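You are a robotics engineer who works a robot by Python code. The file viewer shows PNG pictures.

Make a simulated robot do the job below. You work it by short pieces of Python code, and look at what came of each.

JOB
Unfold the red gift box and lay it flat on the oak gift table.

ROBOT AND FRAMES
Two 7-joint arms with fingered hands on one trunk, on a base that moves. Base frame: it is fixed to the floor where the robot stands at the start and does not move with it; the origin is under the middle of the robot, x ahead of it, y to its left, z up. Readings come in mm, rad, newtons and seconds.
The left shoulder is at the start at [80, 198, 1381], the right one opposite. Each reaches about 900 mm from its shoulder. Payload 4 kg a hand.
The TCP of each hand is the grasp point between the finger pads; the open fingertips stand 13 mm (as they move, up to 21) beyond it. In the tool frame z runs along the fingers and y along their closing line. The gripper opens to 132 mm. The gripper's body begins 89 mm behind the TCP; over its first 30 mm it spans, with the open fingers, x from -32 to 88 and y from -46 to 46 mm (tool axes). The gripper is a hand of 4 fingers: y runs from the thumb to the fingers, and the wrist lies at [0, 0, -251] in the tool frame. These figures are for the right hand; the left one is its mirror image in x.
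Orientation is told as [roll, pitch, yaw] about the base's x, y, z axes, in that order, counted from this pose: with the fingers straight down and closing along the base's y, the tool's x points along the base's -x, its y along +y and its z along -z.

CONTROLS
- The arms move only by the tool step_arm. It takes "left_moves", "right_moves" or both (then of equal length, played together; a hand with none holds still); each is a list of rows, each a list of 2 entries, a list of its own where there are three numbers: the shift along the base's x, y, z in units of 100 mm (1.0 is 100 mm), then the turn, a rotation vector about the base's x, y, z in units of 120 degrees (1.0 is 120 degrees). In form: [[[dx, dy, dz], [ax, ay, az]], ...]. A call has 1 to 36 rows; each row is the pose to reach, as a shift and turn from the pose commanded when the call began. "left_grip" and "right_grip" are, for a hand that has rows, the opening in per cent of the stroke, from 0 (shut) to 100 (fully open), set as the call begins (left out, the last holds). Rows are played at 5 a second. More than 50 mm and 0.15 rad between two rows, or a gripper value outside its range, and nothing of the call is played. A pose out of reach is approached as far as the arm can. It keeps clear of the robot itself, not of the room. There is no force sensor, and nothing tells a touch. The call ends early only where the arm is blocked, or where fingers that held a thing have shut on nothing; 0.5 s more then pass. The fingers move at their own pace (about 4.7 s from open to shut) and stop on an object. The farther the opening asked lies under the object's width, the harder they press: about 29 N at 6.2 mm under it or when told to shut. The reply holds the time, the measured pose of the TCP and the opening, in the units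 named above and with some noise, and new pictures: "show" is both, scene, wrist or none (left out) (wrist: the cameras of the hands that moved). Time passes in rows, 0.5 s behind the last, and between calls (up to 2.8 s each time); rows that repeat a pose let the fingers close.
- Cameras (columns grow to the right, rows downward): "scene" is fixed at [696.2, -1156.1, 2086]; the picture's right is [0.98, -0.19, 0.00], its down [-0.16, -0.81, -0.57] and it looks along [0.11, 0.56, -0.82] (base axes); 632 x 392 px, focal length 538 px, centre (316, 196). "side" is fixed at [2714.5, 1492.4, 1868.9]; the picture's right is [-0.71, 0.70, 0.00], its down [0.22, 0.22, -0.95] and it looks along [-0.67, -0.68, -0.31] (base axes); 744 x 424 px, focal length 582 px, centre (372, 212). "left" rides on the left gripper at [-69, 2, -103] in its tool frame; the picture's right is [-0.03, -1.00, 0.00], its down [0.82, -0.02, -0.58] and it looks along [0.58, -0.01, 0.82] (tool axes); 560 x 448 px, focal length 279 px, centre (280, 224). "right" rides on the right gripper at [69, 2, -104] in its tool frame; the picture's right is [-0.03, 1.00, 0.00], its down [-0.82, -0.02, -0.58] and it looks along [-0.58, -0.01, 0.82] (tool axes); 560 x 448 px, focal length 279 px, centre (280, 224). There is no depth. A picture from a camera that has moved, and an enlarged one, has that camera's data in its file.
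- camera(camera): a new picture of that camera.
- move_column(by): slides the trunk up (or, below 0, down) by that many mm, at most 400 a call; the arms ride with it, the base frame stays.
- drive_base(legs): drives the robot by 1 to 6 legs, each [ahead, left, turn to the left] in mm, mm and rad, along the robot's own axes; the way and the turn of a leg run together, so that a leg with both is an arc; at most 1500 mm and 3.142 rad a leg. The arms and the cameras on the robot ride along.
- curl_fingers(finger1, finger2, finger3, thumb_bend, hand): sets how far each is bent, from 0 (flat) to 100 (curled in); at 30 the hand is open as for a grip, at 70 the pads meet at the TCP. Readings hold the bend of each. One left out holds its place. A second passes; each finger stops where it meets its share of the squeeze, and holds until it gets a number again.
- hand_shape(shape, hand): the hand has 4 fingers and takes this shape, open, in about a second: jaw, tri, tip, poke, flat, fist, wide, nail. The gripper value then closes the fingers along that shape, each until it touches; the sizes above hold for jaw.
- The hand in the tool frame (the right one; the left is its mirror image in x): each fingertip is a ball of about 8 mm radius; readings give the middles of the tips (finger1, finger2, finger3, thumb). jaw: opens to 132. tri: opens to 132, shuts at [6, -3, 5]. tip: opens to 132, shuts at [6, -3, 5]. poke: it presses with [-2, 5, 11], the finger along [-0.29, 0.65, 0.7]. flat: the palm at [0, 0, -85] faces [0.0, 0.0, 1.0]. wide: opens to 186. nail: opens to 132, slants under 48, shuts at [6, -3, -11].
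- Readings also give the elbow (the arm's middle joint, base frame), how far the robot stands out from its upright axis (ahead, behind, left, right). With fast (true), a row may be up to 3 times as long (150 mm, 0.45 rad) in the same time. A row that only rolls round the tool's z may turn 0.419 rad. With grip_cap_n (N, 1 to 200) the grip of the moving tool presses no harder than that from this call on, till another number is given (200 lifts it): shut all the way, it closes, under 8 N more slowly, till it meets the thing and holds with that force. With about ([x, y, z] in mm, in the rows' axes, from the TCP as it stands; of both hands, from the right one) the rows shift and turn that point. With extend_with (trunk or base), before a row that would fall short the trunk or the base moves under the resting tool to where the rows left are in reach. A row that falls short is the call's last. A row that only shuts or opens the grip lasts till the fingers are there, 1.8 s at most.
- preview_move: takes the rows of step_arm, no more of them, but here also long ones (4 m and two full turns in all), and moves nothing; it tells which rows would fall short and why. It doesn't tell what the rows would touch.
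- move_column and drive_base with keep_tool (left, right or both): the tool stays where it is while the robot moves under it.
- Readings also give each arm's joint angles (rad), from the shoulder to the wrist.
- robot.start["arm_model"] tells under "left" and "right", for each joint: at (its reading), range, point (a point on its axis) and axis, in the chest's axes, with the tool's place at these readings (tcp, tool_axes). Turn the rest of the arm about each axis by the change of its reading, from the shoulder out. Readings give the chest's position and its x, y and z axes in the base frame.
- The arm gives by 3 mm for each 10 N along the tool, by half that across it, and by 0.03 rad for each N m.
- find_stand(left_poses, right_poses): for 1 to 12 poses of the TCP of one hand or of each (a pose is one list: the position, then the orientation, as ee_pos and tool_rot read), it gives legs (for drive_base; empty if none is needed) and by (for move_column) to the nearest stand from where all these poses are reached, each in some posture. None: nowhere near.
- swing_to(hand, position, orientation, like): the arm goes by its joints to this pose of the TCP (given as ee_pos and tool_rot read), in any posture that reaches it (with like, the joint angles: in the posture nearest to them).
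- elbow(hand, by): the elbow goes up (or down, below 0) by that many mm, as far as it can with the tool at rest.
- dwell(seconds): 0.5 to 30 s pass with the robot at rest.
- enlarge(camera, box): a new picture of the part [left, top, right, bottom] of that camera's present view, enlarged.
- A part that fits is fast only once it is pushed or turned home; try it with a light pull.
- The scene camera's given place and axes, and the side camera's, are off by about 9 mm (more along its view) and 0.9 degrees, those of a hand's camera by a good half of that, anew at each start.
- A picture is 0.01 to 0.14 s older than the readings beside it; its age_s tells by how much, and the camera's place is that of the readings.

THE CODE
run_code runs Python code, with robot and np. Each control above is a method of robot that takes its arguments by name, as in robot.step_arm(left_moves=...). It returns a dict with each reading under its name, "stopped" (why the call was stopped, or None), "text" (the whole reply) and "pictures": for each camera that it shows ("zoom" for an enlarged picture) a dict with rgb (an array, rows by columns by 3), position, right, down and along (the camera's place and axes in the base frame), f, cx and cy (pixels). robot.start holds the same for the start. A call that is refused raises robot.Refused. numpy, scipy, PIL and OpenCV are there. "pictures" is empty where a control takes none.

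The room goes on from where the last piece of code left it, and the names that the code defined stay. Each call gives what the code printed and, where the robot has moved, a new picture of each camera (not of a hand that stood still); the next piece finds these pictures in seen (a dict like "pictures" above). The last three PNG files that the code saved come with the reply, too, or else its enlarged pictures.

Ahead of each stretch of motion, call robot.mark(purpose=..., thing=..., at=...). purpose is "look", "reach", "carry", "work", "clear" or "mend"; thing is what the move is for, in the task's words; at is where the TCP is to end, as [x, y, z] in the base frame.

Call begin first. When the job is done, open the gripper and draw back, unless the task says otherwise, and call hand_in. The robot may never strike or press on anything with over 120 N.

Request:
begin()

```text
The code runs in /workdir/runs/start0.
time_s: 0.0
left_ee_pos: [389.1, -4.8, 1043.5]
left_tool_rot: [0.0, -0.001, 0.0]
left_opening: 132.0
left_shape: jaw
left_bend: [30.0, 30.0, 30.0, 30.0]
left_fingertips: [[-17.7, 73.9, 5.0], [18.2, 74.6, 5.1], [16.8, -74.3, 5.3], [-18.4, -74.1, 4.6]]
left_joint angles: [-0.583, -0.513, 1.574, 0.998, 1.855, 2.852, -2.274]
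left_elbow: [149.1, 151.0, 1183.7]
right_ee_pos: [338.1, -395.1, 1021.7]
right_tool_rot: [0.0, 0.0, 0.001]
right_opening: 131.9
right_shape: jaw
right_bend: [30.0, 30.0, 30.0, 30.0]
right_fingertips: [[18.8, 74.4, 5.4], [-18.1, 73.7, 5.3], [-17.4, -74.8, 5.0], [18.0, -74.2, 5.3]]
right_joint angles: [0.653, -0.705, 1.508, 1.26, 1.847, 2.861, -0.377]
right_elbow: [110.0, -219.8, 1164.5]
trunk travel left (down, up): [-791.0, 49.0]
robot x, y, heading: [0.3, -1.4, -0.002]
stands out: [484.0, 275.0, 321.0, 477.0]
chest position: [1.8, -1.0, 1381.1]
chest axes: [[1.0, 0.0, -0.0012], [0.0, 1.0, 0.0008], [0.0012, -0.0008, 1.0]]
at 0 s; pictures: scene, right, left, side
```

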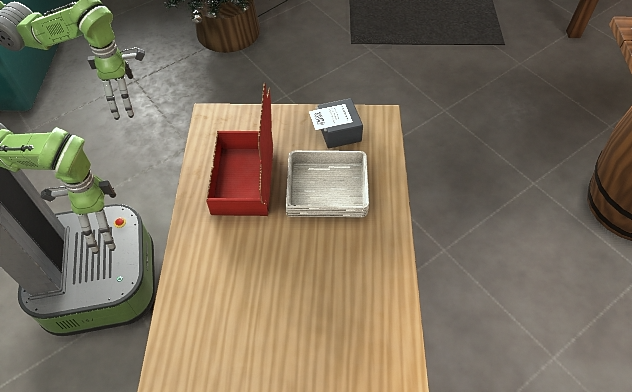

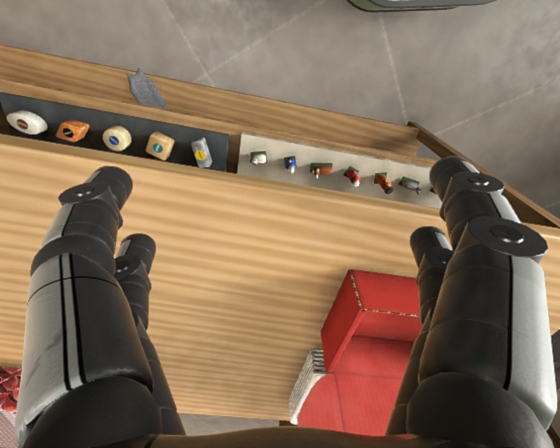

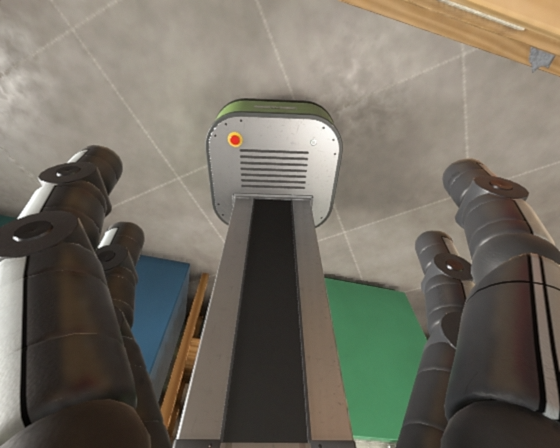

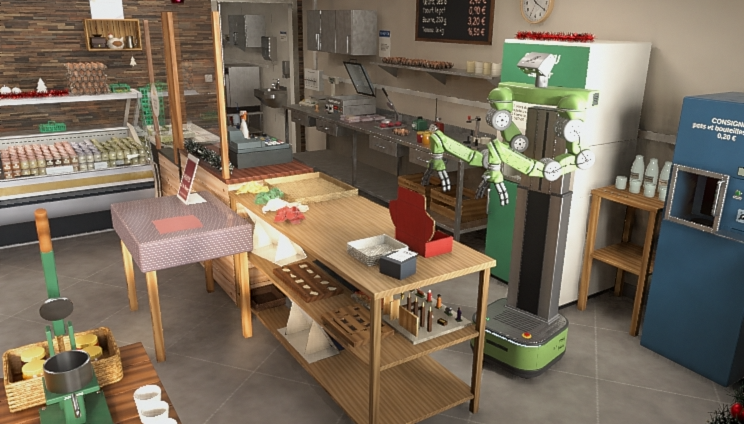

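```python
print(robot.start.keys())
print(robot.start['text'])
print(robot.start['arm_model'])
from PIL import Image
def save(r,name,key='zoom'):
    Image.fromarray(r['pictures'][key]['rgb']).save(name)
z1=robot.enlarge(camera='scene',box=[180,70,310,230]); save(z1,'z1.png')
z2=robot.enlarge(camera='side',box=[370,175,480,275]); save(z2,'z2.png')
z3=robot.enlarge(camera='right',box=[280,250,450,448]); save(z3,'z3.png')
for z in (z1,z2,z3):
    p=z['pictures']['zoom']; print({k:(v if k!='rgb' else v.shape) for k,v in p.items()})
```

```text
dict_keys(['stopped', 'text', 'time_s', 'left_ee_pos', 'left_tool_rot', 'left_opening', 'left_shape', 'left_bend', 'left_fingertips', 'left_joint angles', 'left_elbow', 'right_ee_pos', 'right_tool_rot', 'right_opening', 'right_shape', 'right_bend', 'right_fingertips', 'right_joint angles', 'right_elbow', 'trunk travel left (down, up)', 'robot x, y, heading', 'stands out', 'chest position', 'chest axes', 'pictures', 'arm_model'])
time_s: 0.0
left_ee_pos: [389.1, -4.8, 1043.5]
left_tool_rot: [0.0, -0.001, 0.0]
left_opening: 132.0
left_shape: jaw
left_bend: [30.0, 30.0, 30.0, 30.0]
left_fingertips: [[-17.7, 73.9, 5.0], [18.2, 74.6, 5.1], [16.8, -74.3, 5.3], [-18.4, -74.1, 4.6]]
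left_joint angles: [-0.583, -0.513, 1.574, 0.998, 1.855, 2.852, -2.274]
left_elbow: [149.1, 151.0, 1183.7]
right_ee_pos: [338.1, -395.1, 1021.7]
right_tool_rot: [0.0, 0.0, 0.001]
right_opening: 131.9
right_shape: jaw
right_bend: [30.0, 30.0, 30.0, 30.0]
right_fingertips: [[18.8, 74.4, 5.4], [-18.1, 73.7, 5.3], [-17.4, -74.8, 5.0], [18.0, -74.2, 5.3]]
right_joint angles: [0.653, -0.705, 1.508, 1.26, 1.847, 2.861, -0.377]
right_elbow: [110.0, -219.8, 1164.5]
trunk travel left (down, up): [-791.0, 49.0]
robot x, y, heading: [0.3, -1.4, -0.002]
stands out: [484.0, 275.0, 321.0, 477.0]
chest position: [1.8, -1.0, 1381.1]
chest axes: [[1.0, 0.0, -0.0012], [0.0, 1.0, 0.0008], [0.0012, -0.0008, 1.0]]
{'left': {'at': [-0.58311, -0.51278, 1.57359, 0.9978, 1.85511, 2.85117, -2.27381], 'range': [[-1.8675, 1.8675], [-1.15192, 2.16421], [-0.45379, 1.65806], [0.03491, 2.56563], [-2.86234, 2.86234], [-2.86234, 2.86234], [-3.00197, 3.00197]], 'point': [[78.2, 198.7, 100.1], [78.3, 198.6, 0.1], [9.7, 243.9, -146.4], [146.8, 153.4, -196.7], [232.9, 96.7, -182.6], [385.7, -4.2, -85.1], [385.8, -4.2, -155.1]], 'axis': [[-0.0012, 0.0008, 1.0], [-0.5506, -0.8348, 0.0], [-0.5506, -0.8348, 0.0], [-0.5506, -0.8348, 0.0], [-0.7368, 0.486, -0.47], [-0.5609, 0.661, 0.4986], [-0.0017, 0.001, 1.0]], 'slides': [False, False, False, False, False, False, False], 'tcp': [386.1, -4.4, -336.4], 'tool_axes': [[-1.0, -0.0002, -0.0017], [-0.0002, 1.0, -0.001], [0.0017, -0.001, -1.0]]}, 'right': {'at': [0.65275, -0.70581, 1.50709, 1.25943, 1.84726, 2.8599, -0.37629], 'range': [[-1.8675, 1.8675], [-1.15192, 2.16421], [-0.45379, 1.65806], [0.03491, 2.56563], [-2.86234, 2.86234], [-2.86234, 2.86234], [-3.00197, 3.00197]], 'point': [[78.2, -196.4, 100.4], [78.3, -196.4, 0.4], [-8.1, -130.4, -127.6], [107.8, -218.9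, -218.3], [189.7, -281.6, -204.0], [335.0, -392.7, -106.1], [335.1, -392.7, -176.1]], 'axis': [[0.0012, -0.0008, -1.0], [-0.6073, -0.7944, -0.0001], [-0.6073, -0.7944, -0.0001], [-0.6073, -0.7944, -0.0001], [0.7004, -0.5355, 0.4718], [0.8062, -0.3187, -0.4985], [0.0018, -0.0009, -1.0]], 'slides': [False, False, False, False, False, False, False], 'tcp': [335.4, -392.9, -357.5], 'tool_axes': [[-1.0, 0.0001, -0.0018], [0.0001, 1.0, -0.0009], [0.0018, -0.0009, -1.0]]}}
{'position': array([  696.2, -1156.1,  2086. ]), 'right': array([ 0.981 , -0.1938,  0.    ]), 'down': array([-0.1592, -0.806 , -0.5702]), 'along': array([ 0.1105,  0.5594, -0.8215]), 'f': 1319.3, 'cx': 489.9, 'cy': 308.7, 'age_s': 0.043, 'rgb': (392, 632, 3)}
{'position': array([2714.5, 1492.4, 1868.9]), 'right': array([-0.7104,  0.7038,  0.    ]), 'down': array([ 0.217 ,  0.2191, -0.9513]), 'along': array([-0.6695, -0.6758, -0.3083]), 'f': 2469.7, 'cx': 147.3, 'cy': 156.9, 'age_s': 0.078, 'rgb': (424, 744, 3)}
{'position': array([ 268.8, -392.4, 1125.8]), 'right': array([0.0253, 0.9997, 0.0011]), 'down': array([ 0.8165, -0.0213,  0.577 ]), 'along': array([ 0.5768, -0.0137, -0.8167]), 'f': 631.5, 'cx': 87.7, 'cy': -58.8, 'age_s': 0.036, 'rgb': (448, 560, 3)}
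at 0 s; pictures: z1.png, z2.png, z3.png
```

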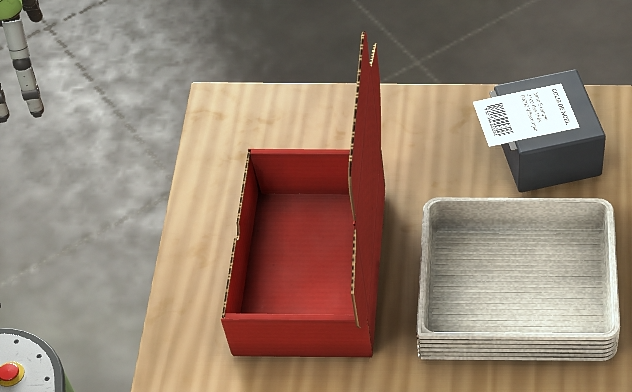

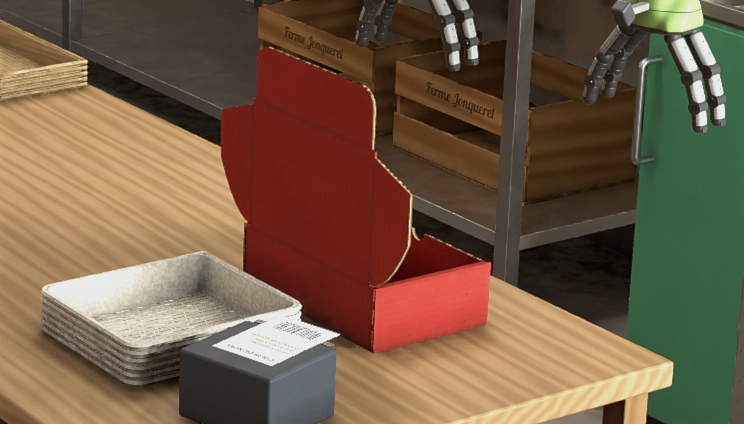

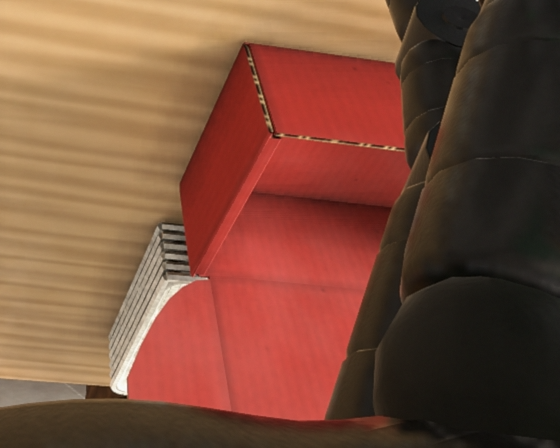

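```python
z4=robot.enlarge(camera='scene',box=[195,120,295,182]); save(z4,'z1.png')
z5=robot.enlarge(camera='scene',box=[190,165,290,227]); save(z5,'z2.png')
z6=robot.enlarge(camera='side',box=[385,215,465,265]); save(z6,'z3.png')
for z in (z4,z5,z6):
    p=z['pictures']['zoom']; print({k:(v if k!='rgb' else v.shape) for k,v in p.items()})
for k,p in robot.start['pictures'].items(): print(k,{k:(v if k!='rgb' else v.shape) for k,v in p.items()})
```

```text
{'position': array([  696.2, -1156.1,  2086. ]), 'right': array([ 0.981 , -0.1938,  0.    ]), 'down': array([-0.1592, -0.806 , -0.5702]), 'along': array([ 0.1105,  0.5594, -0.8215]), 'f': 3403.4, 'cx': 764.7, 'cy': 480.4, 'age_s': 0.043, 'rgb': (392, 632, 3)}
{'position': array([  696.2, -1156.1,  2086. ]), 'right': array([ 0.981 , -0.1938,  0.    ]), 'down': array([-0.1592, -0.806 , -0.5702]), 'along': array([ 0.1105,  0.5594, -0.8215]), 'f': 3403.4, 'cx': 796.3, 'cy': 196.0, 'age_s': 0.043, 'rgb': (392, 632, 3)}
{'position': array([2714.5, 1492.4, 1868.9]), 'right': array([-0.7104,  0.7038,  0.    ]), 'down': array([ 0.217 ,  0.2191, -0.9513]), 'along': array([-0.6695, -0.6758, -0.3083]), 'f': 4939.3, 'cx': -77.4, 'cy': -25.4, 'age_s': 0.078, 'rgb': (424, 744, 3)}
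scene {'position': array([  696.2, -1156.1,  2086. ]), 'right': array([ 0.981 , -0.1938,  0.    ]), 'down': array([-0.1592, -0.806 , -0.5702]), 'along': array([ 0.1105,  0.5594, -0.8215]), 'f': 538.5, 'cx': 316.0, 'cy': 196.0, 'age_s': 0.043, 'rgb': (392, 632, 3)}
right {'position': array([ 268.8, -392.4, 1125.8]), 'right': array([0.0253, 0.9997, 0.0011]), 'down': array([ 0.8165, -0.0213,  0.577 ]), 'along': array([ 0.5768, -0.0137, -0.8167]), 'f': 279.1, 'cx': 280.0, 'cy': 224.0, 'age_s': 0.036, 'rgb': (448, 560, 3)}
left {'position': array([ 458.4,   -4.9, 1147.7]), 'right': array([ 0.0256, -0.9997, -0.0023]), 'down': array([-0.8152, -0.0223,  0.5788]), 'along': array([-0.5786, -0.013 , -0.8156]), 'f': 279.1, 'cx': 280.0, 'cy': 224.0, 'age_s': 0.041, 'rgb': (448, 560, 3)}
side {'position': array([2714.5, 1492.4, 1868.9]), 'right': array([-0.7104,  0.7038,  0.    ]), 'down': array([ 0.217 ,  0.2191, -0.9513]), 'along': array([-0.6695, -0.6758, -0.3083]), 'f': 582.5, 'cx': 372.0, 'cy': 212.0, 'age_s': 0.078, 'rgb': (424, 744, 3)}
at 0 s; pictures: z1.png, z2.png, z3.png
```

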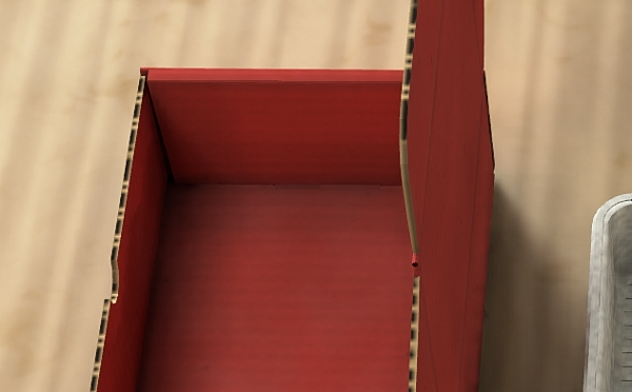

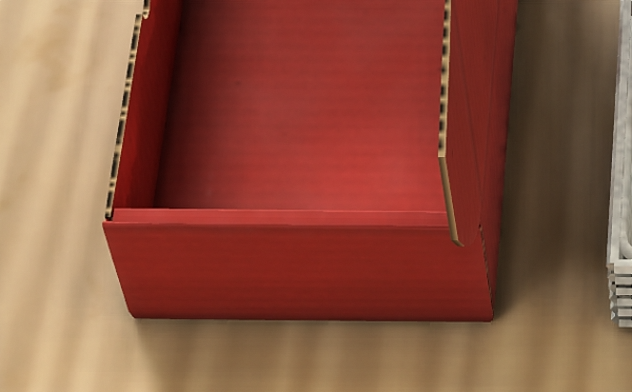

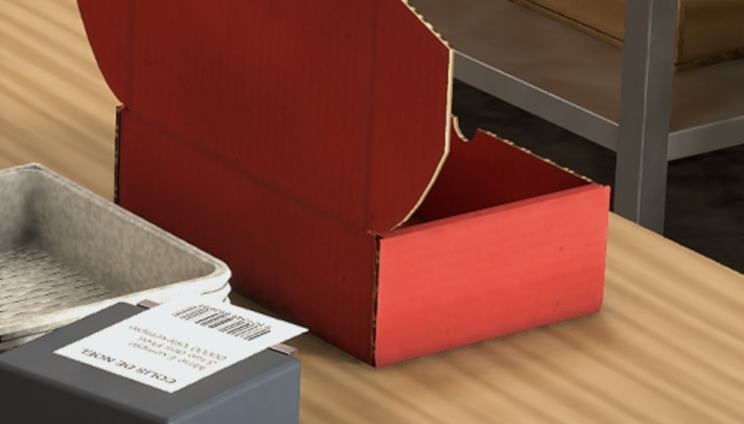

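```python
np.set_printoptions(precision=1,suppress=True,linewidth=150)
def cam(z,key='zoom'): return z['pictures'][key]
def ray(c,u,v):
    d=np.array(c['along'])+(u-c['cx'])/c['f']*np.array(c['right'])+(v-c['cy'])/c['f']*np.array(c['down'])
    return np.array(c['position'],float),d/np.linalg.norm(d)
def tri(*obs):
    A=np.zeros((3,3));b=np.zeros(3)
    rs=[ray(*o) for o in obs]
    for p,d in rs:
        M=np.eye(3)-np.outer(d,d);A+=M;b+=M@p
    x=np.linalg.solve(A,b)
    return x,[round(float(np.linalg.norm(np.cross(x-p,d))),1) for p,d in rs]
def onz(c,u,v,z):
    p,d=ray(c,u,v); return p+d*(z-p[2])/d[2]
def proj(c,P):
    q=np.array(P,float)-c['position']
    w=q@c['along']
    return np.stack([c['cx']+c['f']*(q@c['right'])/w, c['cy']+c['f']*(q@c['down'])/w],-1)
c1,c2,c3,c4,c5,c6=[cam(z) for z in (z1,z2,z3,z4,z5,z6)]
print('LFT',tri((c4,140,68),(c6,610,186)))
print('LBT',tri((c4,484,71),(c6,379,237)))
print('LBB',tri((c4,495,172),(c6,376,367)))
print('RBT',tri((c5,481,226),(c6,118,107)), tri((c5,481,226),(c3,194,276)))
print('RFT',tri((c5,103,222),(c3,272,135)))
print('RFB',tri((c5,134,318),(c3,246,43)))
print('RBB',tri((c5,493,321),(c3,180,187)))
print('table corner',tri((c1,192,83),(c2,672,362)))
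```

```text
LFT (array([619.2, -74.1, 907.7]), [2.6, 2.6])
LBT (array([ 774.8, -109.5,  909.9]), [3.7, 3.7])
LBB (array([ 775.7, -107.3,  835. ]), [4.2, 4.2])
RBT (array([ 724.9, -349.3,  911.8]), [4.0, 4.0]) (array([ 723. , -330.7,  895. ]), [3.1, 3.1])
RFT (array([ 566.1, -298.1,  895.9]), [3.2, 3.2])
RFB (array([ 567.6, -297.6,  820.4]), [3.8, 3.8])
RBB (array([ 722.9, -332.5,  824.1]), [3.6, 3.6])
table corner (array([553.1, 126.9, 828.7]), [3.5, 3.5])
at 0 s; pictures: none, as the robot has not moved
```

```python
z7=robot.enlarge(camera='scene',box=[75,70,175,132]); save(z7,'z1.png')
z8=robot.enlarge(camera='scene',box=[50,205,150,267]); save(z8,'z2.png')
z9=robot.enlarge(camera='side',box=[410,155,520,217]); save(z9,'z3.png')
c7,c8,c9=[cam(z) for z in (z7,z8,z9)]
from scipy.spatial.transform import Rotation as Rot
R0=np.diag([-1.,1,-1])
def rpy2R(r): return Rot.from_euler('xyz',r).as_matrix()@R0
def R2rpy(R): return Rot.from_matrix(R@R0.T).as_euler('xyz')
def tips(st,h): return np.array(st[h+'_ee_pos'])+np.array(st[h+'_fingertips'])@rpy2R(st[h+'_tool_rot']).T
st=robot.start
for h,c in (('left',c7),('right',c8)):
    T=tips(st,h);print(h,T);print(proj(c,T));print(proj(c9,T))
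```

```text
left [[ 406.8   69.1 1038.5]
 [ 370.9   69.8 1038.4]
 [ 372.3  -79.1 1038.2]
 [ 407.5  -78.9 1038.9]]
[[351.1  22.7]
 [268.7  32.7]
 [267.9 274.2]
 [352.9 260.7]]
[[652.3 355.6]
 [681.3 345.2]
 [504.5 302.8]
 [476.6 311.7]]
right [[ 319.2 -320.7 1016.3]
 [ 356.1 -321.4 1016.4]
 [ 355.6 -469.9 1016.7]
 [ 320.2 -469.3 1016.4]]
[[293.8 -65.6]
 [392.2 -79.6]
 [382.9 251.3]
 [282.2 267. ]]
[[285.2 252.9]
 [255.2 261.8]
 [109.5 224.8]
 [138.3 217.1]]
at 0 s; pictures: z1.png, z2.png, z3.png
```

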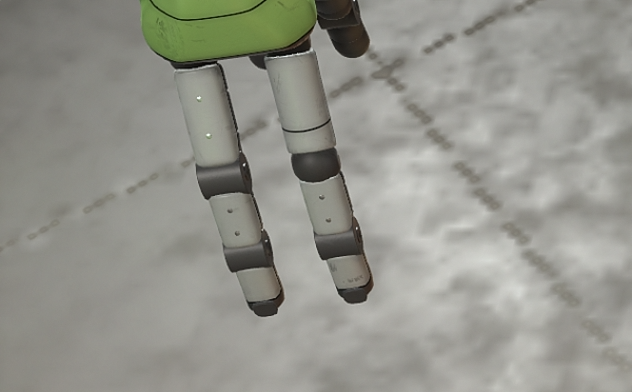

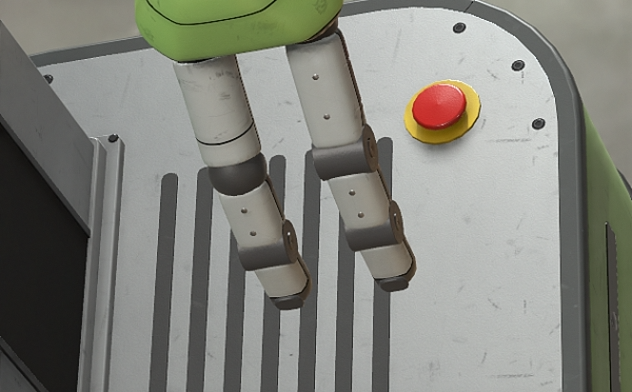

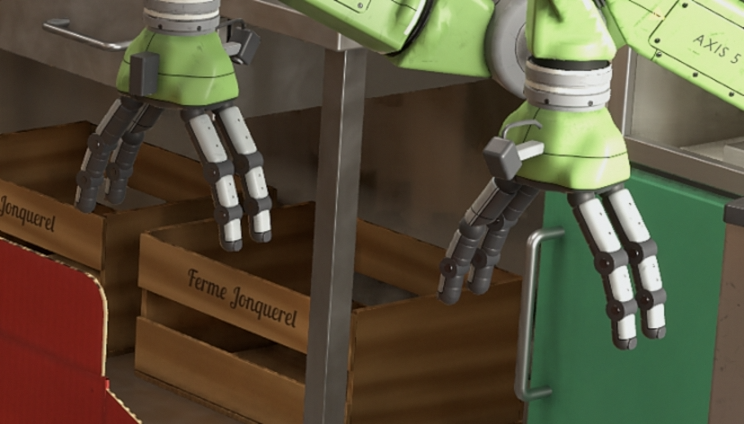

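```python
from scipy.optimize import least_squares
def corr(c,p,Rt=None):
    c=dict(c); dp=np.array(p[:3]); dr=np.array(p[3:6])
    if Rt is not None: dp=Rt@dp; dr=Rt@dr
    R=Rot.from_rotvec(dr).as_matrix()
    c['position']=np.array(c['position'])+dp
    for k in ('right','down','along'): c[k]=R@np.array(c[k])
    return c
TL=tips(st,'left');TR=tips(st,'right')
known=[('scene',c7,TL[2],(265,298)),('scene',c7,TL[3],(354,285)),('scene',c7,TL[0],(351,40)),
('scene',c8,TR[2],(394,271)),('scene',c8,TR[3],(289,289))]
for P,uv in zip(list(TL)+list(TR),[(625,339),(654,329),(479,285),(449,294),(260,234),(231,243),(85,204),(115,196)]): known.append(('side',c9,P,uv))
Rr0=rpy2R(st['right_tool_rot'])
# box obs: (cam name, cam, (sx,sy,sz), uv)
bobs=[('scene',c4,(-1,1,1),(140,68)),('side',c6,(-1,1,1),(610,186)),('scene',c4,(1,1,1),(484,71)),('side',c6,(1,1,1),(379,237)),
('scene',c4,(1,1,0),(495,172)),('side',c6,(1,1,0),(376,367)),('side',c6,(-1,1,0),(603,310)),
('scene',c5,(1,-1,1),(481,226)),('side',c6,(1,-1,1),(116,107)),('right',c3,(1,-1,1),(194,276)),
('scene',c5,(-1,-1,1),(103,222)),('right',c3,(-1,-1,1),(272,135)),('scene',c5,(-1,-1,0),(134,318)),('right',c3,(-1,-1,0),(246,43)),
('scene',c5,(1,-1,0),(493,321)),('right',c3,(1,-1,0),(180,187))]
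def boxpt(b,s):
    cx,cy,zt,yaw,D,W,H=b
    c_,s_=np.cos(yaw),np.sin(yaw)
    x,y=s[0]*D/2,s[1]*W/2
    return np.array([cx+c_*x-s_*y,cy+s_*x+c_*y,zt+s[2]*H])
def res(x):
    P={'scene':x[0:6],'side':x[6:12],'right':x[12:18]}
    b=x[18:25];r=[]
    for n,c,X,uv in known:
        cc=corr(c,P[n]); r+=list((proj(cc,X)-uv)/c['f']*np.linalg.norm(X-c['position'])/1.5)
    for n,c,s,uv in bobs:
        cc=corr(c,P[n],Rr0 if n=='right' else None);X=boxpt(b,s); r+=list((proj(cc,X)-uv)/c['f']*np.linalg.norm(X-c['position'])/1.5)
    for n,k in (('scene',1),('side',1),('right',.55)):
        r+=list(P[n][:3]/(7*k))+list(P[n][3:]/(0.011*k))
    return np.array(r)
x0=np.r_[np.zeros(18),670,-205,825,-0.2,160,240,75]
sol=least_squares(res,x0,x_scale='jac')
np.set_printoptions(precision=3)
print(sol.x[:18].reshape(3,6));print(sol.x[18:]);print(np.round(sol.fun,1))
print(np.sqrt(np.diag(np.linalg.inv(sol.jac.T@sol.jac)))[18:])
CP={'scene':sol.x[0:6],'side':sol.x[6:12],'right':sol.x[12:18],'left':np.zeros(6)}
B=sol.x[18:]
np.set_printoptions(precision=1)
S=corr(st['pictures']['scene'],CP['scene']);SD=corr(st['pictures']['side'],CP['side'])
ZT=B[2]
for nm,uv in dict(FL=(194,103),BL=(399,105),F2=(138,391),B2=(429,391),bask1=(287,217),bask2=(367,217)).items(): print(nm,onz(S,*uv,ZT))
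k1=corr(c1,CP['scene']);k2=corr(c2,CP['side'])
print('lid top L',tri((k1,363,32),(k2,372,90)))
for nm,uv in dict(FL=(495,260),BL=(378,293),far=(355,196),far2=(240,200),bow=(303,219),bow2=(278,222)).items(): print(nm,onz(SD,*uv,ZT))
```

```text
[[-1.154  0.468  4.697  0.002  0.004 -0.007]
 [-2.229  2.871 -1.772  0.011  0.003 -0.003]
 [ 1.401 -0.342 -0.529 -0.     0.002  0.001]]
[ 670.396 -190.958  823.64    -0.213  160.599  248.77    73.633]
[ 1.  -0.7 -0.3 -1.  -0.6  1.2 -0.9  0.3  0.3 -0.1  0.1  0.1  0.1  0.  -0.3  0.2  0.7 -0.   0.1 -0.2 -0.4 -0.4  0.   0.1 -0.6  0.3  0.2  0.1 -0.2
 -0.1  0.  -0.2  0.5  1.1  0.   0.1 -0.3 -0.3 -0.2 -0.6  0.1  0.1  0.5 -0.2 -0.5  0.9  0.3  0.5  0.3  0.  -0.5 -0.2 -0.1  0.   0.4 -0.2  0.3 -1.1
 -0.2  0.1  0.7  0.2  0.3 -0.6 -0.3  0.4 -0.3  1.   0.3 -0.2  0.4 -0.1 -0.1 -0.1  0.3  0.2]
[1.245 1.254 1.354 0.004 0.962 1.348 0.982]
FL [551.  152.  823.6]
BL [1202.5    7.   823.6]
F2 [ 358.1 -741.7  823.6]
B2 [1011.  -875.9  823.6]
bask1 [ 773.1 -344.4  823.6]
bask2 [ 991.7 -389.7  823.6]
lid top L (array([ 766.6, -111.9, 1114.4]), [1.3, 1.3])
FL [558.8 148.4 823.6]
BL [1190.3   15.3  823.6]
far [  327.5 -1035.6   823.6]
far2 [  893.7 -1448.8   823.6]
bow [ 837.7 -910.5  823.6]
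bow2 [ 967.  -963.6  823.6]
at 0 s; pictures: none, as the robot has not moved
```

```python
import cv2
def avgzoom(camera,box,n=6):
    zs=[robot.enlarge(camera=camera,box=box) for _ in range(n)]
    c=dict(cam(zs[0])); c['rgb']=np.mean([cam(z)['rgb'].astype(float) for z in zs],0)
    return c
def show(img,name,crop=None,s=2,gain=1.,gamma=1.):
    a=np.array(img,float)
    if crop: a=a[crop[1]:crop[3],crop[0]:crop[2]]
    a=cv2.resize(a,None,fx=s,fy=s,interpolation=cv2.INTER_CUBIC)
    a=255*np.clip(a*gain/255,0,1)**gamma
    Image.fromarray(a.astype(np.uint8)).save(name)
a=avgzoom('scene',[195,120,295,182])
show(a['rgb'],'z1.png',crop=(120,50,430,220),s=4,gain=1.5,gamma=.8)
b=avgzoom('side',[225,165,385,256],2)
show(b['rgb'],'z2.png',s=1.5)
c=avgzoom('right',[325,290,405,354],3)
show(c['rgb'],'z3.png',s=2,gain=1.1)
```

```text
at 0 s; pictures: z1.png, z2.png, z3.png
```

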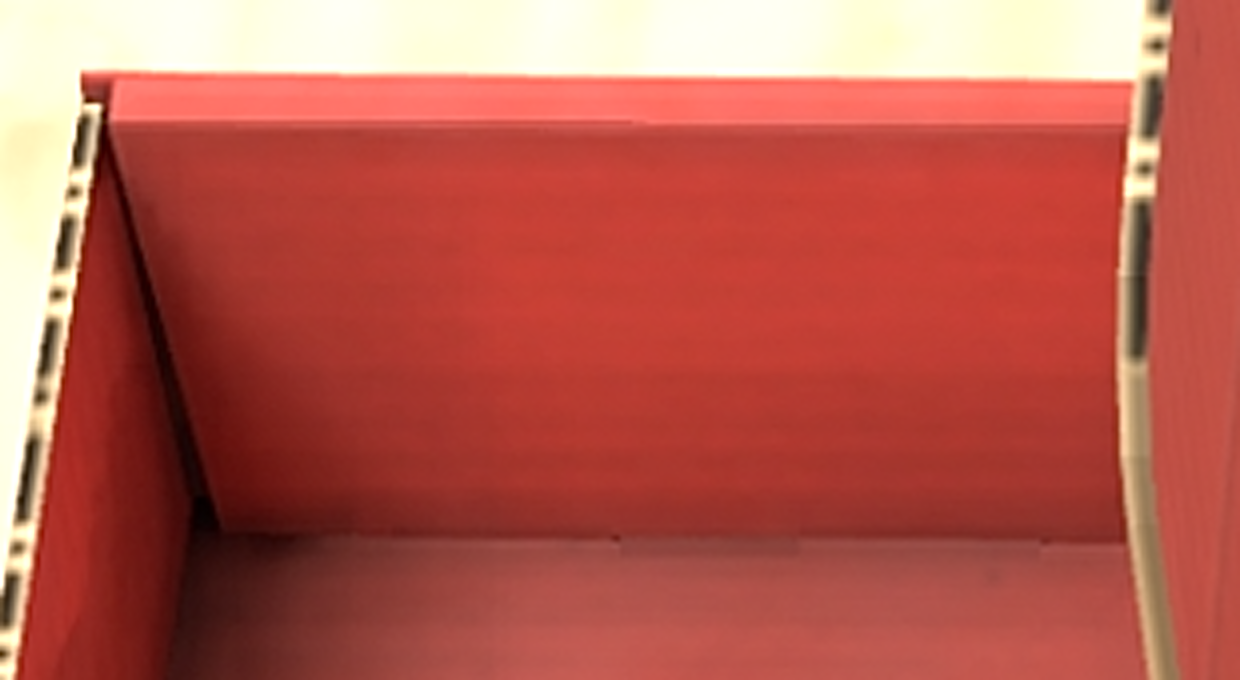

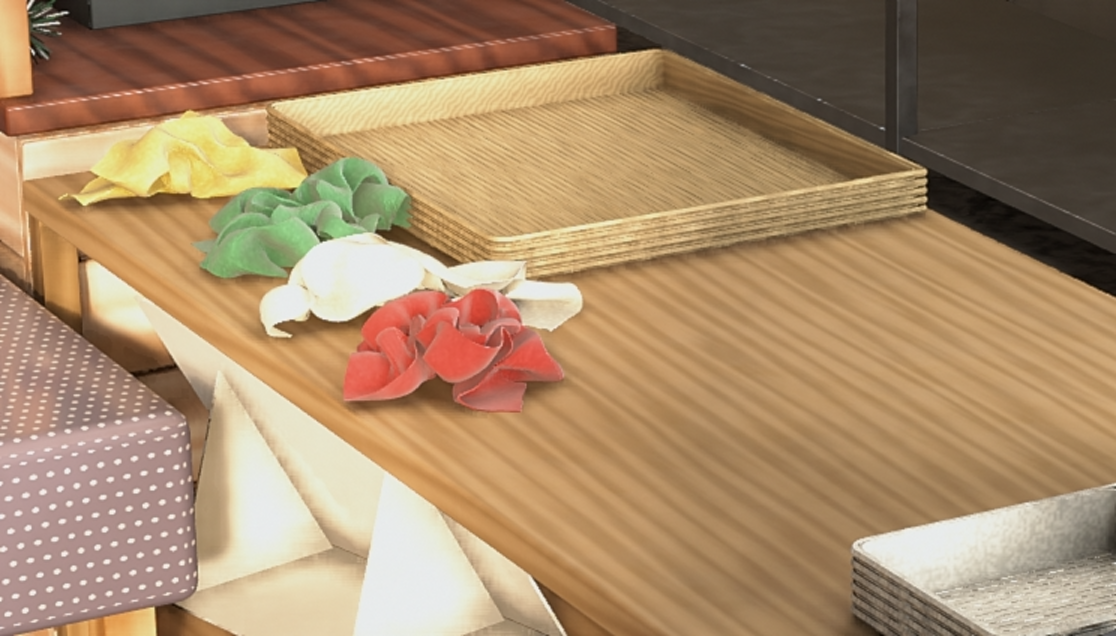

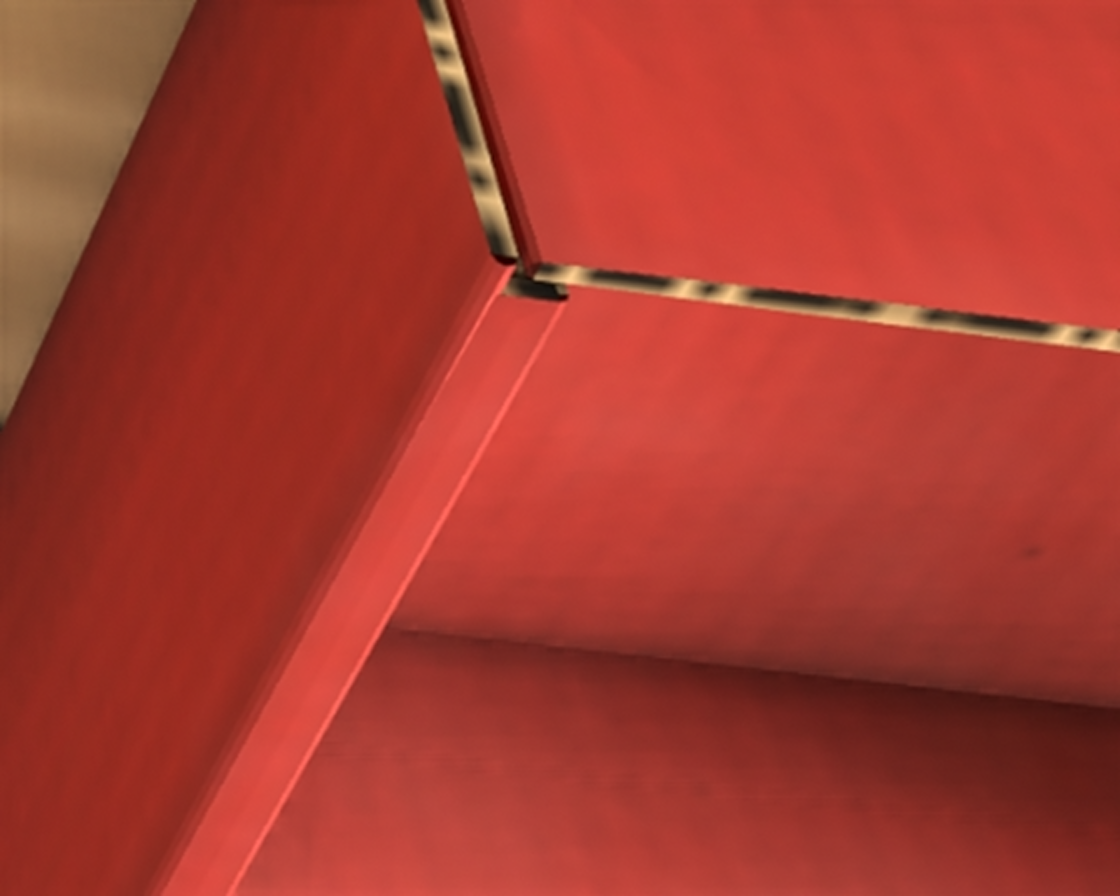

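```python
# refine table edges from enlarged scene pictures
e1=corr(cam(robot.enlarge(camera='scene',box=[110,330,210,392])),CP['scene'])
e2=corr(cam(robot.enlarge(camera='scene',box=[150,85,250,147])),CP['scene'])
Image.fromarray(np.vstack([e2['rgb'],e1['rgb']])).save('z1.png')
YAW=-0.213
O=np.array([551.,152.,ZT]); RT=Rot.from_euler('z',YAW).as_matrix()
def T2B(p): return O+np.array(p,float)@RT.T
def B2T(p): return (np.array(p,float)-O)@RT
print('box',B2T([B[0],B[1],ZT]),'robot',B2T([0,0,ZT]))
kb=corr(b,CP['side'])
for nm,uv in dict(red1=(522,411),red2=(565,380),red3=(345,402),white=(580,312),tray1=(927,212),tray2=(530,278),bask=(853,610)).items(): print(nm,B2T(onz(kb,uv[0]/1.5,uv[1]/1.5,ZT)))
def onplane(c,u,v,axis,val):
    p,d=ray(c,u,v); p=B2T(p); d=d@RT
    return p+d*(val-p[axis])/d[axis]
for nm,uv in dict(dustL_top=(411,195),dustL_bot=(410,242),lidL_top=(376,152),tuckL=(372,90),tuckR=(260,47),dustR=(221,108),lidR=(254,102),notch=(418,238)).items(): print(nm,onplane(k2,*uv,0,268 if nm!='notch' else 110))
L0=st['pictures']['left']
for z in (50,150,250): print('base front',onz(L0,272,99,z))
for nm,uv in dict(b1=(419,359),b2=(614,359)).items(): print(nm,B2T(onz(k1,*uv,ZT)))
```

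```text
box [ 189.2 -310.     0. ] robot [-506.4 -265.     0. ]
red1 [ 554.6 -914.8    0. ]
red2 [ 493.6 -963.5    0. ]
red3 [  662.2 -1004.1     0. ]
white [  405.6 -1112.1     0. ]
tray1 [    9.  -1211.7     0. ]
tray2 [  399.9 -1217.2     0. ]
bask [ 541.3 -434.4    0. ]
dustL_top [ 268.  -136.   196.5]
dustL_bot [ 268.  -134.1  144.6]
lidL_top [ 268.  -197.7  226.6]
tuckL [ 268.  -208.8  292.7]
tuckR [ 268.  -414.7  290.1]
dustR [ 268.  -489.6  198.4]
lidR [ 268.  -423.7  222.9]
notch [ 110.  -312.7   63. ]
base front [239.6  21.3  50. ]
base front [259.5  18.9 150. ]
base front [279.5  16.5 250. ]
b1 [ 322.2 -436.7    0. ]
b2 [ 544.4 -434.7    0. ]
at 0 s; pictures: z1.png
```

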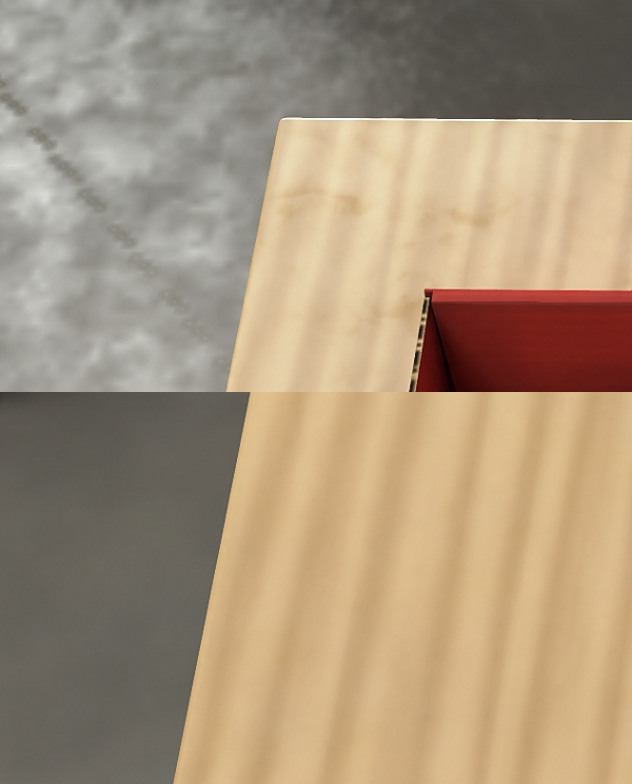

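```python
print(B2T(onz(e2,279,124,ZT)),B2T(onz(e2,226,391,ZT)),B2T(onz(e1,248,0,ZT)),B2T(onz(e1,174,391,ZT)))
from scipy.spatial.transform import Slerp
CMD={}
last=robot.start
def meas(h,s=None):
    s=s or last
    return np.array(s[h+'_ee_pos'],float),rpy2R(s[h+'_tool_rot'])
def sync(hs=('left','right')):
    for h in hs: CMD[h]=meas(h)
sync()
def ORI(yaw=0,roll=0,pitch=0):
    # table-frame orientation, degrees: yaw about z first, then pitch about v, then roll about u
    return Rot.from_euler('x',roll,degrees=True).as_matrix()@Rot.from_euler('y',pitch,degrees=True).as_matrix()@Rot.from_euler('z',yaw,degrees=True).as_matrix()@R0
def cmdT(h): return B2T(CMD[h][0]),RT.T@CMD[h][1]
def measT(h,s=None):
    p,R=meas(h,s); return B2T(p),RT.T@R
def tipsT(h,s=None): return B2T(tips(s or last,h))
def plan(wps,step=40,rstep=0.14):
    # wps: {hand:[(pT,RT),...]} equal count -> {hand:[(pB,RB)...]}
    hs=list(wps); out={h:[] for h in hs}; cur={h:CMD[h] for h in hs}
    nw=len(wps[hs[0]]); steps=step if hasattr(step,'__len__') else [step]*nw
    for i in range(nw):
        tg={h:(T2B(wps[h][i][0]),RT@wps[h][i][1]) for h in hs}
        n=1
        for h in hs:
            n=max(n,int(np.ceil(np.linalg.norm(tg[h][0]-cur[h][0])/steps[i]-1e-6)),int(np.ceil(Rot.from_matrix(tg[h][1]@cur[h][1].T).magnitude()/rstep-1e-6)))
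        for h in hs:
            rv=Rot.from_matrix(tg[h][1]@cur[h][1].T).as_rotvec()
            for k in range(1,n+1):
                out[h].append((cur[h][0]+(tg[h][0]-cur[h][0])*k/n,Rot.from_rotvec(rv*k/n).as_matrix()@cur[h][1]))
        cur=tg
    return out
def torows(h,ps):
    p0,Rc=CMD[h]
    return [[((p-p0)/100).tolist(),(Rot.from_matrix(R@Rc.T).as_rotvec()/np.radians(120)).tolist()] for p,R in ps]
def report(hs=('left','right')):
    for h in hs:
        p,R=measT(h);pc,Rc=cmdT(h)
        print(h,'T',p,'err',p-pc,'roterr deg',np.degrees(Rot.from_matrix(R@Rc.T).as_rotvec()),'open',last[h+'_opening'],'bend',last[h+'_bend'],'q',last[h+'_joint angles'])
        print('   tips',tipsT(h).round(1).tolist())
def move(wps,step=40,rstep=0.14,preview=False,quiet=False,**kw):
    global last
    ps=plan(wps,step,rstep)
    args={h+'_moves':torows(h,ps[h]) for h in ps}
    n=len(next(iter(ps.values())))
    if preview:
        r=robot.preview_move(**args); print(n,'rows',r['text'][:700]); return r
    r=robot.step_arm(**args,**kw); last=r
    for h in ps: CMD[h]=ps[h][-1]
    if r['stopped']:
        print('STOPPED',r['stopped']); report(list(ps)); sync(list(ps))
    elif not quiet: print(n,'rows, t',r['time_s']); report(list(ps))
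    return r
def driveT(u,v,**kw):
    global last
    x,y,hd=last['robot x, y, heading']
    tg=T2B([u,v,0])[:2]; th=YAW-hd
    a=hd+th/2; d=tg-np.array([x,y]); k=np.sinc(th/2/np.pi)
    leg=[float((np.cos(a)*d[0]+np.sin(a)*d[1])/k),float((-np.sin(a)*d[0]+np.cos(a)*d[1])/k),float(th)]
    r=robot.drive_base(legs=[leg],**kw); last=r
    x,y,hd=r['robot x, y, heading']; print('leg',leg,'now',B2T([x,y,ZT]),hd,r['stopped']); sync(); return r
robot.mark(purpose='reach',thing='red gift box',at=T2B([175,-430,55]).tolist())
r=driveT(-385,-310)
print(r['text']); report()
```

```text
[ 1.6 -7.3  0. ] [   1.  -186.1    0. ] [  -1.2 -769.     0. ] [  -0.3 -916.1    0. ]
leg [115.77315928219984, -56.23769867104001, -0.211] now [-390.7 -307.4    0. ] -0.209 None
time_s: 1.9
left_ee_pos: [485.9, -155.1, 1044.5]
left_tool_rot: [0.001, 0.003, -0.209]
left_opening: 132.0
left_shape: jaw
left_bend: [30.0, 30.0, 30.0, 30.0]
left_fingertips: [[-17.7, 73.9, 5.0], [18.2, 74.6, 5.1], [16.8, -74.3, 5.3], [-18.4, -74.1, 4.6]]
left_joint angles: [-0.585, -0.515, 1.578, 0.995, 1.854, 2.854, -2.274]
left_elbow: [282.0, 51.5, 1184.3]
right_ee_pos: [355.4, -523.1, 1021.1]
right_tool_rot: [0.003, 0.003, -0.21]
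right_opening: 131.9
right_shape: jaw
right_bend: [30.0, 30.0, 30.0, 30.0]
right_fingertips: [[18.8, 74.4, 5.4], [-18.1, 73.7, 5.3], [-17.4, -74.8, 5.0], [18.0, -74.2, 5.3]]
right_joint angles: [0.654, -0.709, 1.511, 1.258, 1.847, 2.861, -0.379]
right_elbow: [167.5, -306.3, 1163.2]
trunk travel left (down, up): [-791.0, 49.0]
robot x, y, heading: [104.1, -65.9, -0.209]
stands out: [484.0, 275.0, 321.0, 478.0]
chest position: [109.9, -69.3, 1382.0]
chest axes: [[0.9782, -0.2078, -0.0025], [0.2078, 0.9782, 0.0017], [0.0021, -0.0022, 1.0]]
left T [   1.3 -313.9  220.9] err [0. 0. 0.] roterr deg [0. 0. 0.] open 132.0 bend [30.0, 30.0, 30.0, 30.0] q [-0.585, -0.515, 1.578, 0.995, 1.854, 2.854, -2.274]
   tips [[18.7, -239.9, 215.9], [-17.2, -239.4, 215.9], [-15.2, -388.3, 215.5], [20.0, -387.9, 216.1]]
right T [ -48.5 -701.2  197.5] err [0. 0. 0.] roterr deg [0. 0. 0.] open 131.9 bend [30.0, 30.0, 30.0, 30.0] q [0.654, -0.709, 1.511, 1.258, 1.847, 2.861, -0.379]
   tips [[-67.5, -626.8, 192.3], [-30.6, -627.4, 192.3], [-30.9, -775.9, 192.2], [-66.3, -775.4, 192.0]]
at 2 s; pictures: scene, right, left, side
```

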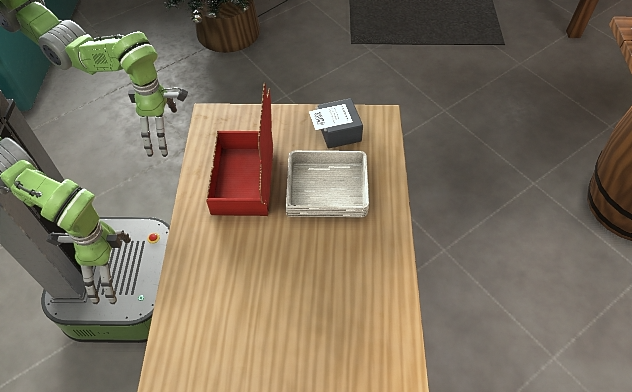

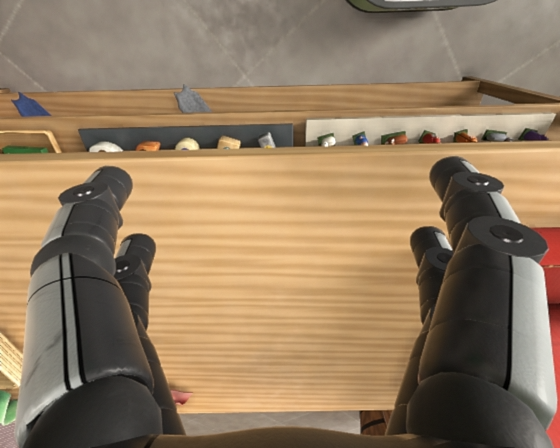

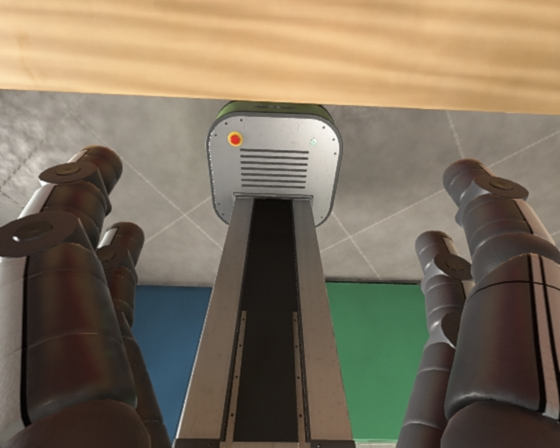

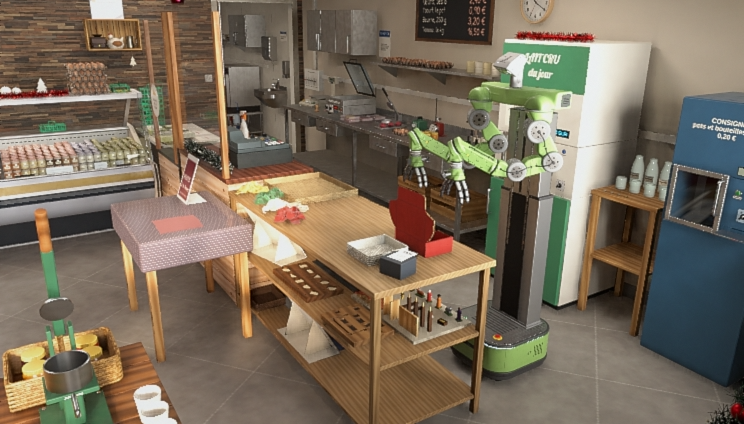

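```python
wp={'left':[([90,-235,185],ORI(90)),([180,-190.5,110],ORI(180))],'right':[([75,-555,170],ORI(0)),([180,-429.5,110],ORI(0))]}
r=move(wp,rstep=0.148,preview=True)
wp2={'left':wp['left']+[([180,-190.5,58],ORI(180))],'right':wp['right']+[([180,-429.5,58],ORI(0))]}
r=move(wp2,rstep=0.148,preview=True)
```

```text
22 rows every row is in reach
left fingertips at the last pose, as now bent (base frame): [[652.0, -139.0, 928.0], [687.0, -146.0, 928.0], [719.0, -2.0, 928.0], [684.0, 6.0, 928.0]]
right fingertips at the last pose, as now bent (base frame): [[633.0, -229.0, 930.0], [668.0, -236.0, 930.0], [637.0, -381.0, 930.0], [602.0, -373.0, 930.0]]
24 rows every row is in reach
left fingertips at the last pose, as now bent (base frame): [[652.0, -139.0, 876.0], [687.0, -146.0, 876.0], [719.0, -2.0, 876.0], [684.0, 6.0, 876.0]]
right fingertips at the last pose, as now bent (base frame): [[633.0, -229.0, 878.0], [668.0, -236.0, 878.0], [637.0, -381.0, 878.0], [602.0, -373.0, 878.0]]
at 2 s; pictures: scene, side
```

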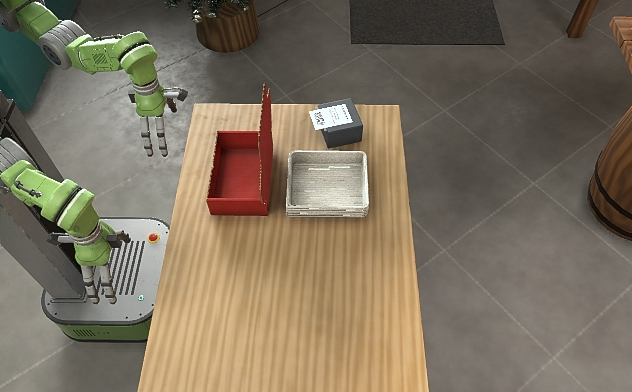

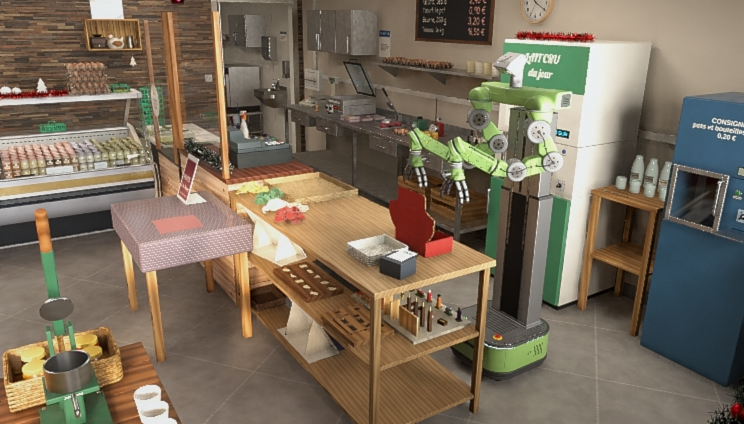

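```python
robot.mark(purpose='reach',thing='red gift box',at=T2B([180,-429.5,60]).tolist())
r=move(wp,rstep=0.148,left_grip=24,right_grip=24)
za=robot.enlarge(camera='side',box=[385,190,485,247]); save(za,'z1.png')
zb=robot.enlarge(camera='scene',box=[170,60,310,220]); save(zb,'z2.png')
print(last['left_fingertips'],last['right_fingertips'])
```

```text
22 rows, t 7.5
left T [ 179.8 -188.8  109.7] err [-0.2  1.7 -0.3] roterr deg [ 0.1  0.3 -0.1] open 30.4 bend [61.0, 61.0, 61.0, 60.0] q [-0.164, 0.262, 0.559, 1.054, 2.231, 2.398, 0.82]
   tips [[161.4, -212.3, 103.8], [197.7, -210.9, 104.7], [198.0, -165.7, 104.6], [162.1, -164.8, 105.1]]
right T [ 177.1 -427.7  110.8] err [-2.9  1.8  0.8] roterr deg [-0.1 -0.1  0.1] open 31.7 bend [61.0, 61.0, 61.0, 60.0] q [-0.157, 0.162, 0.778, 0.894, 2.292, 2.309, 0.881]
   tips [[159.6, -404.7, 105.5], [195.3, -405.0, 105.0], [194.1, -450.7, 105.1], [158.9, -452.0, 105.9]]
[[-18.3, 23.6, 5.9], [18.0, 22.1, 4.8], [18.2, -23.1, 5.0], [-17.7, -23.9, 4.7]] [[17.5, 23.1, 5.2], [-18.2, 22.7, 5.7], [-17.0, -23.0, 5.7], [18.2, -24.2, 4.9]]
at 8 s; pictures: scene, right, left, side, z1.png, z2.png
```

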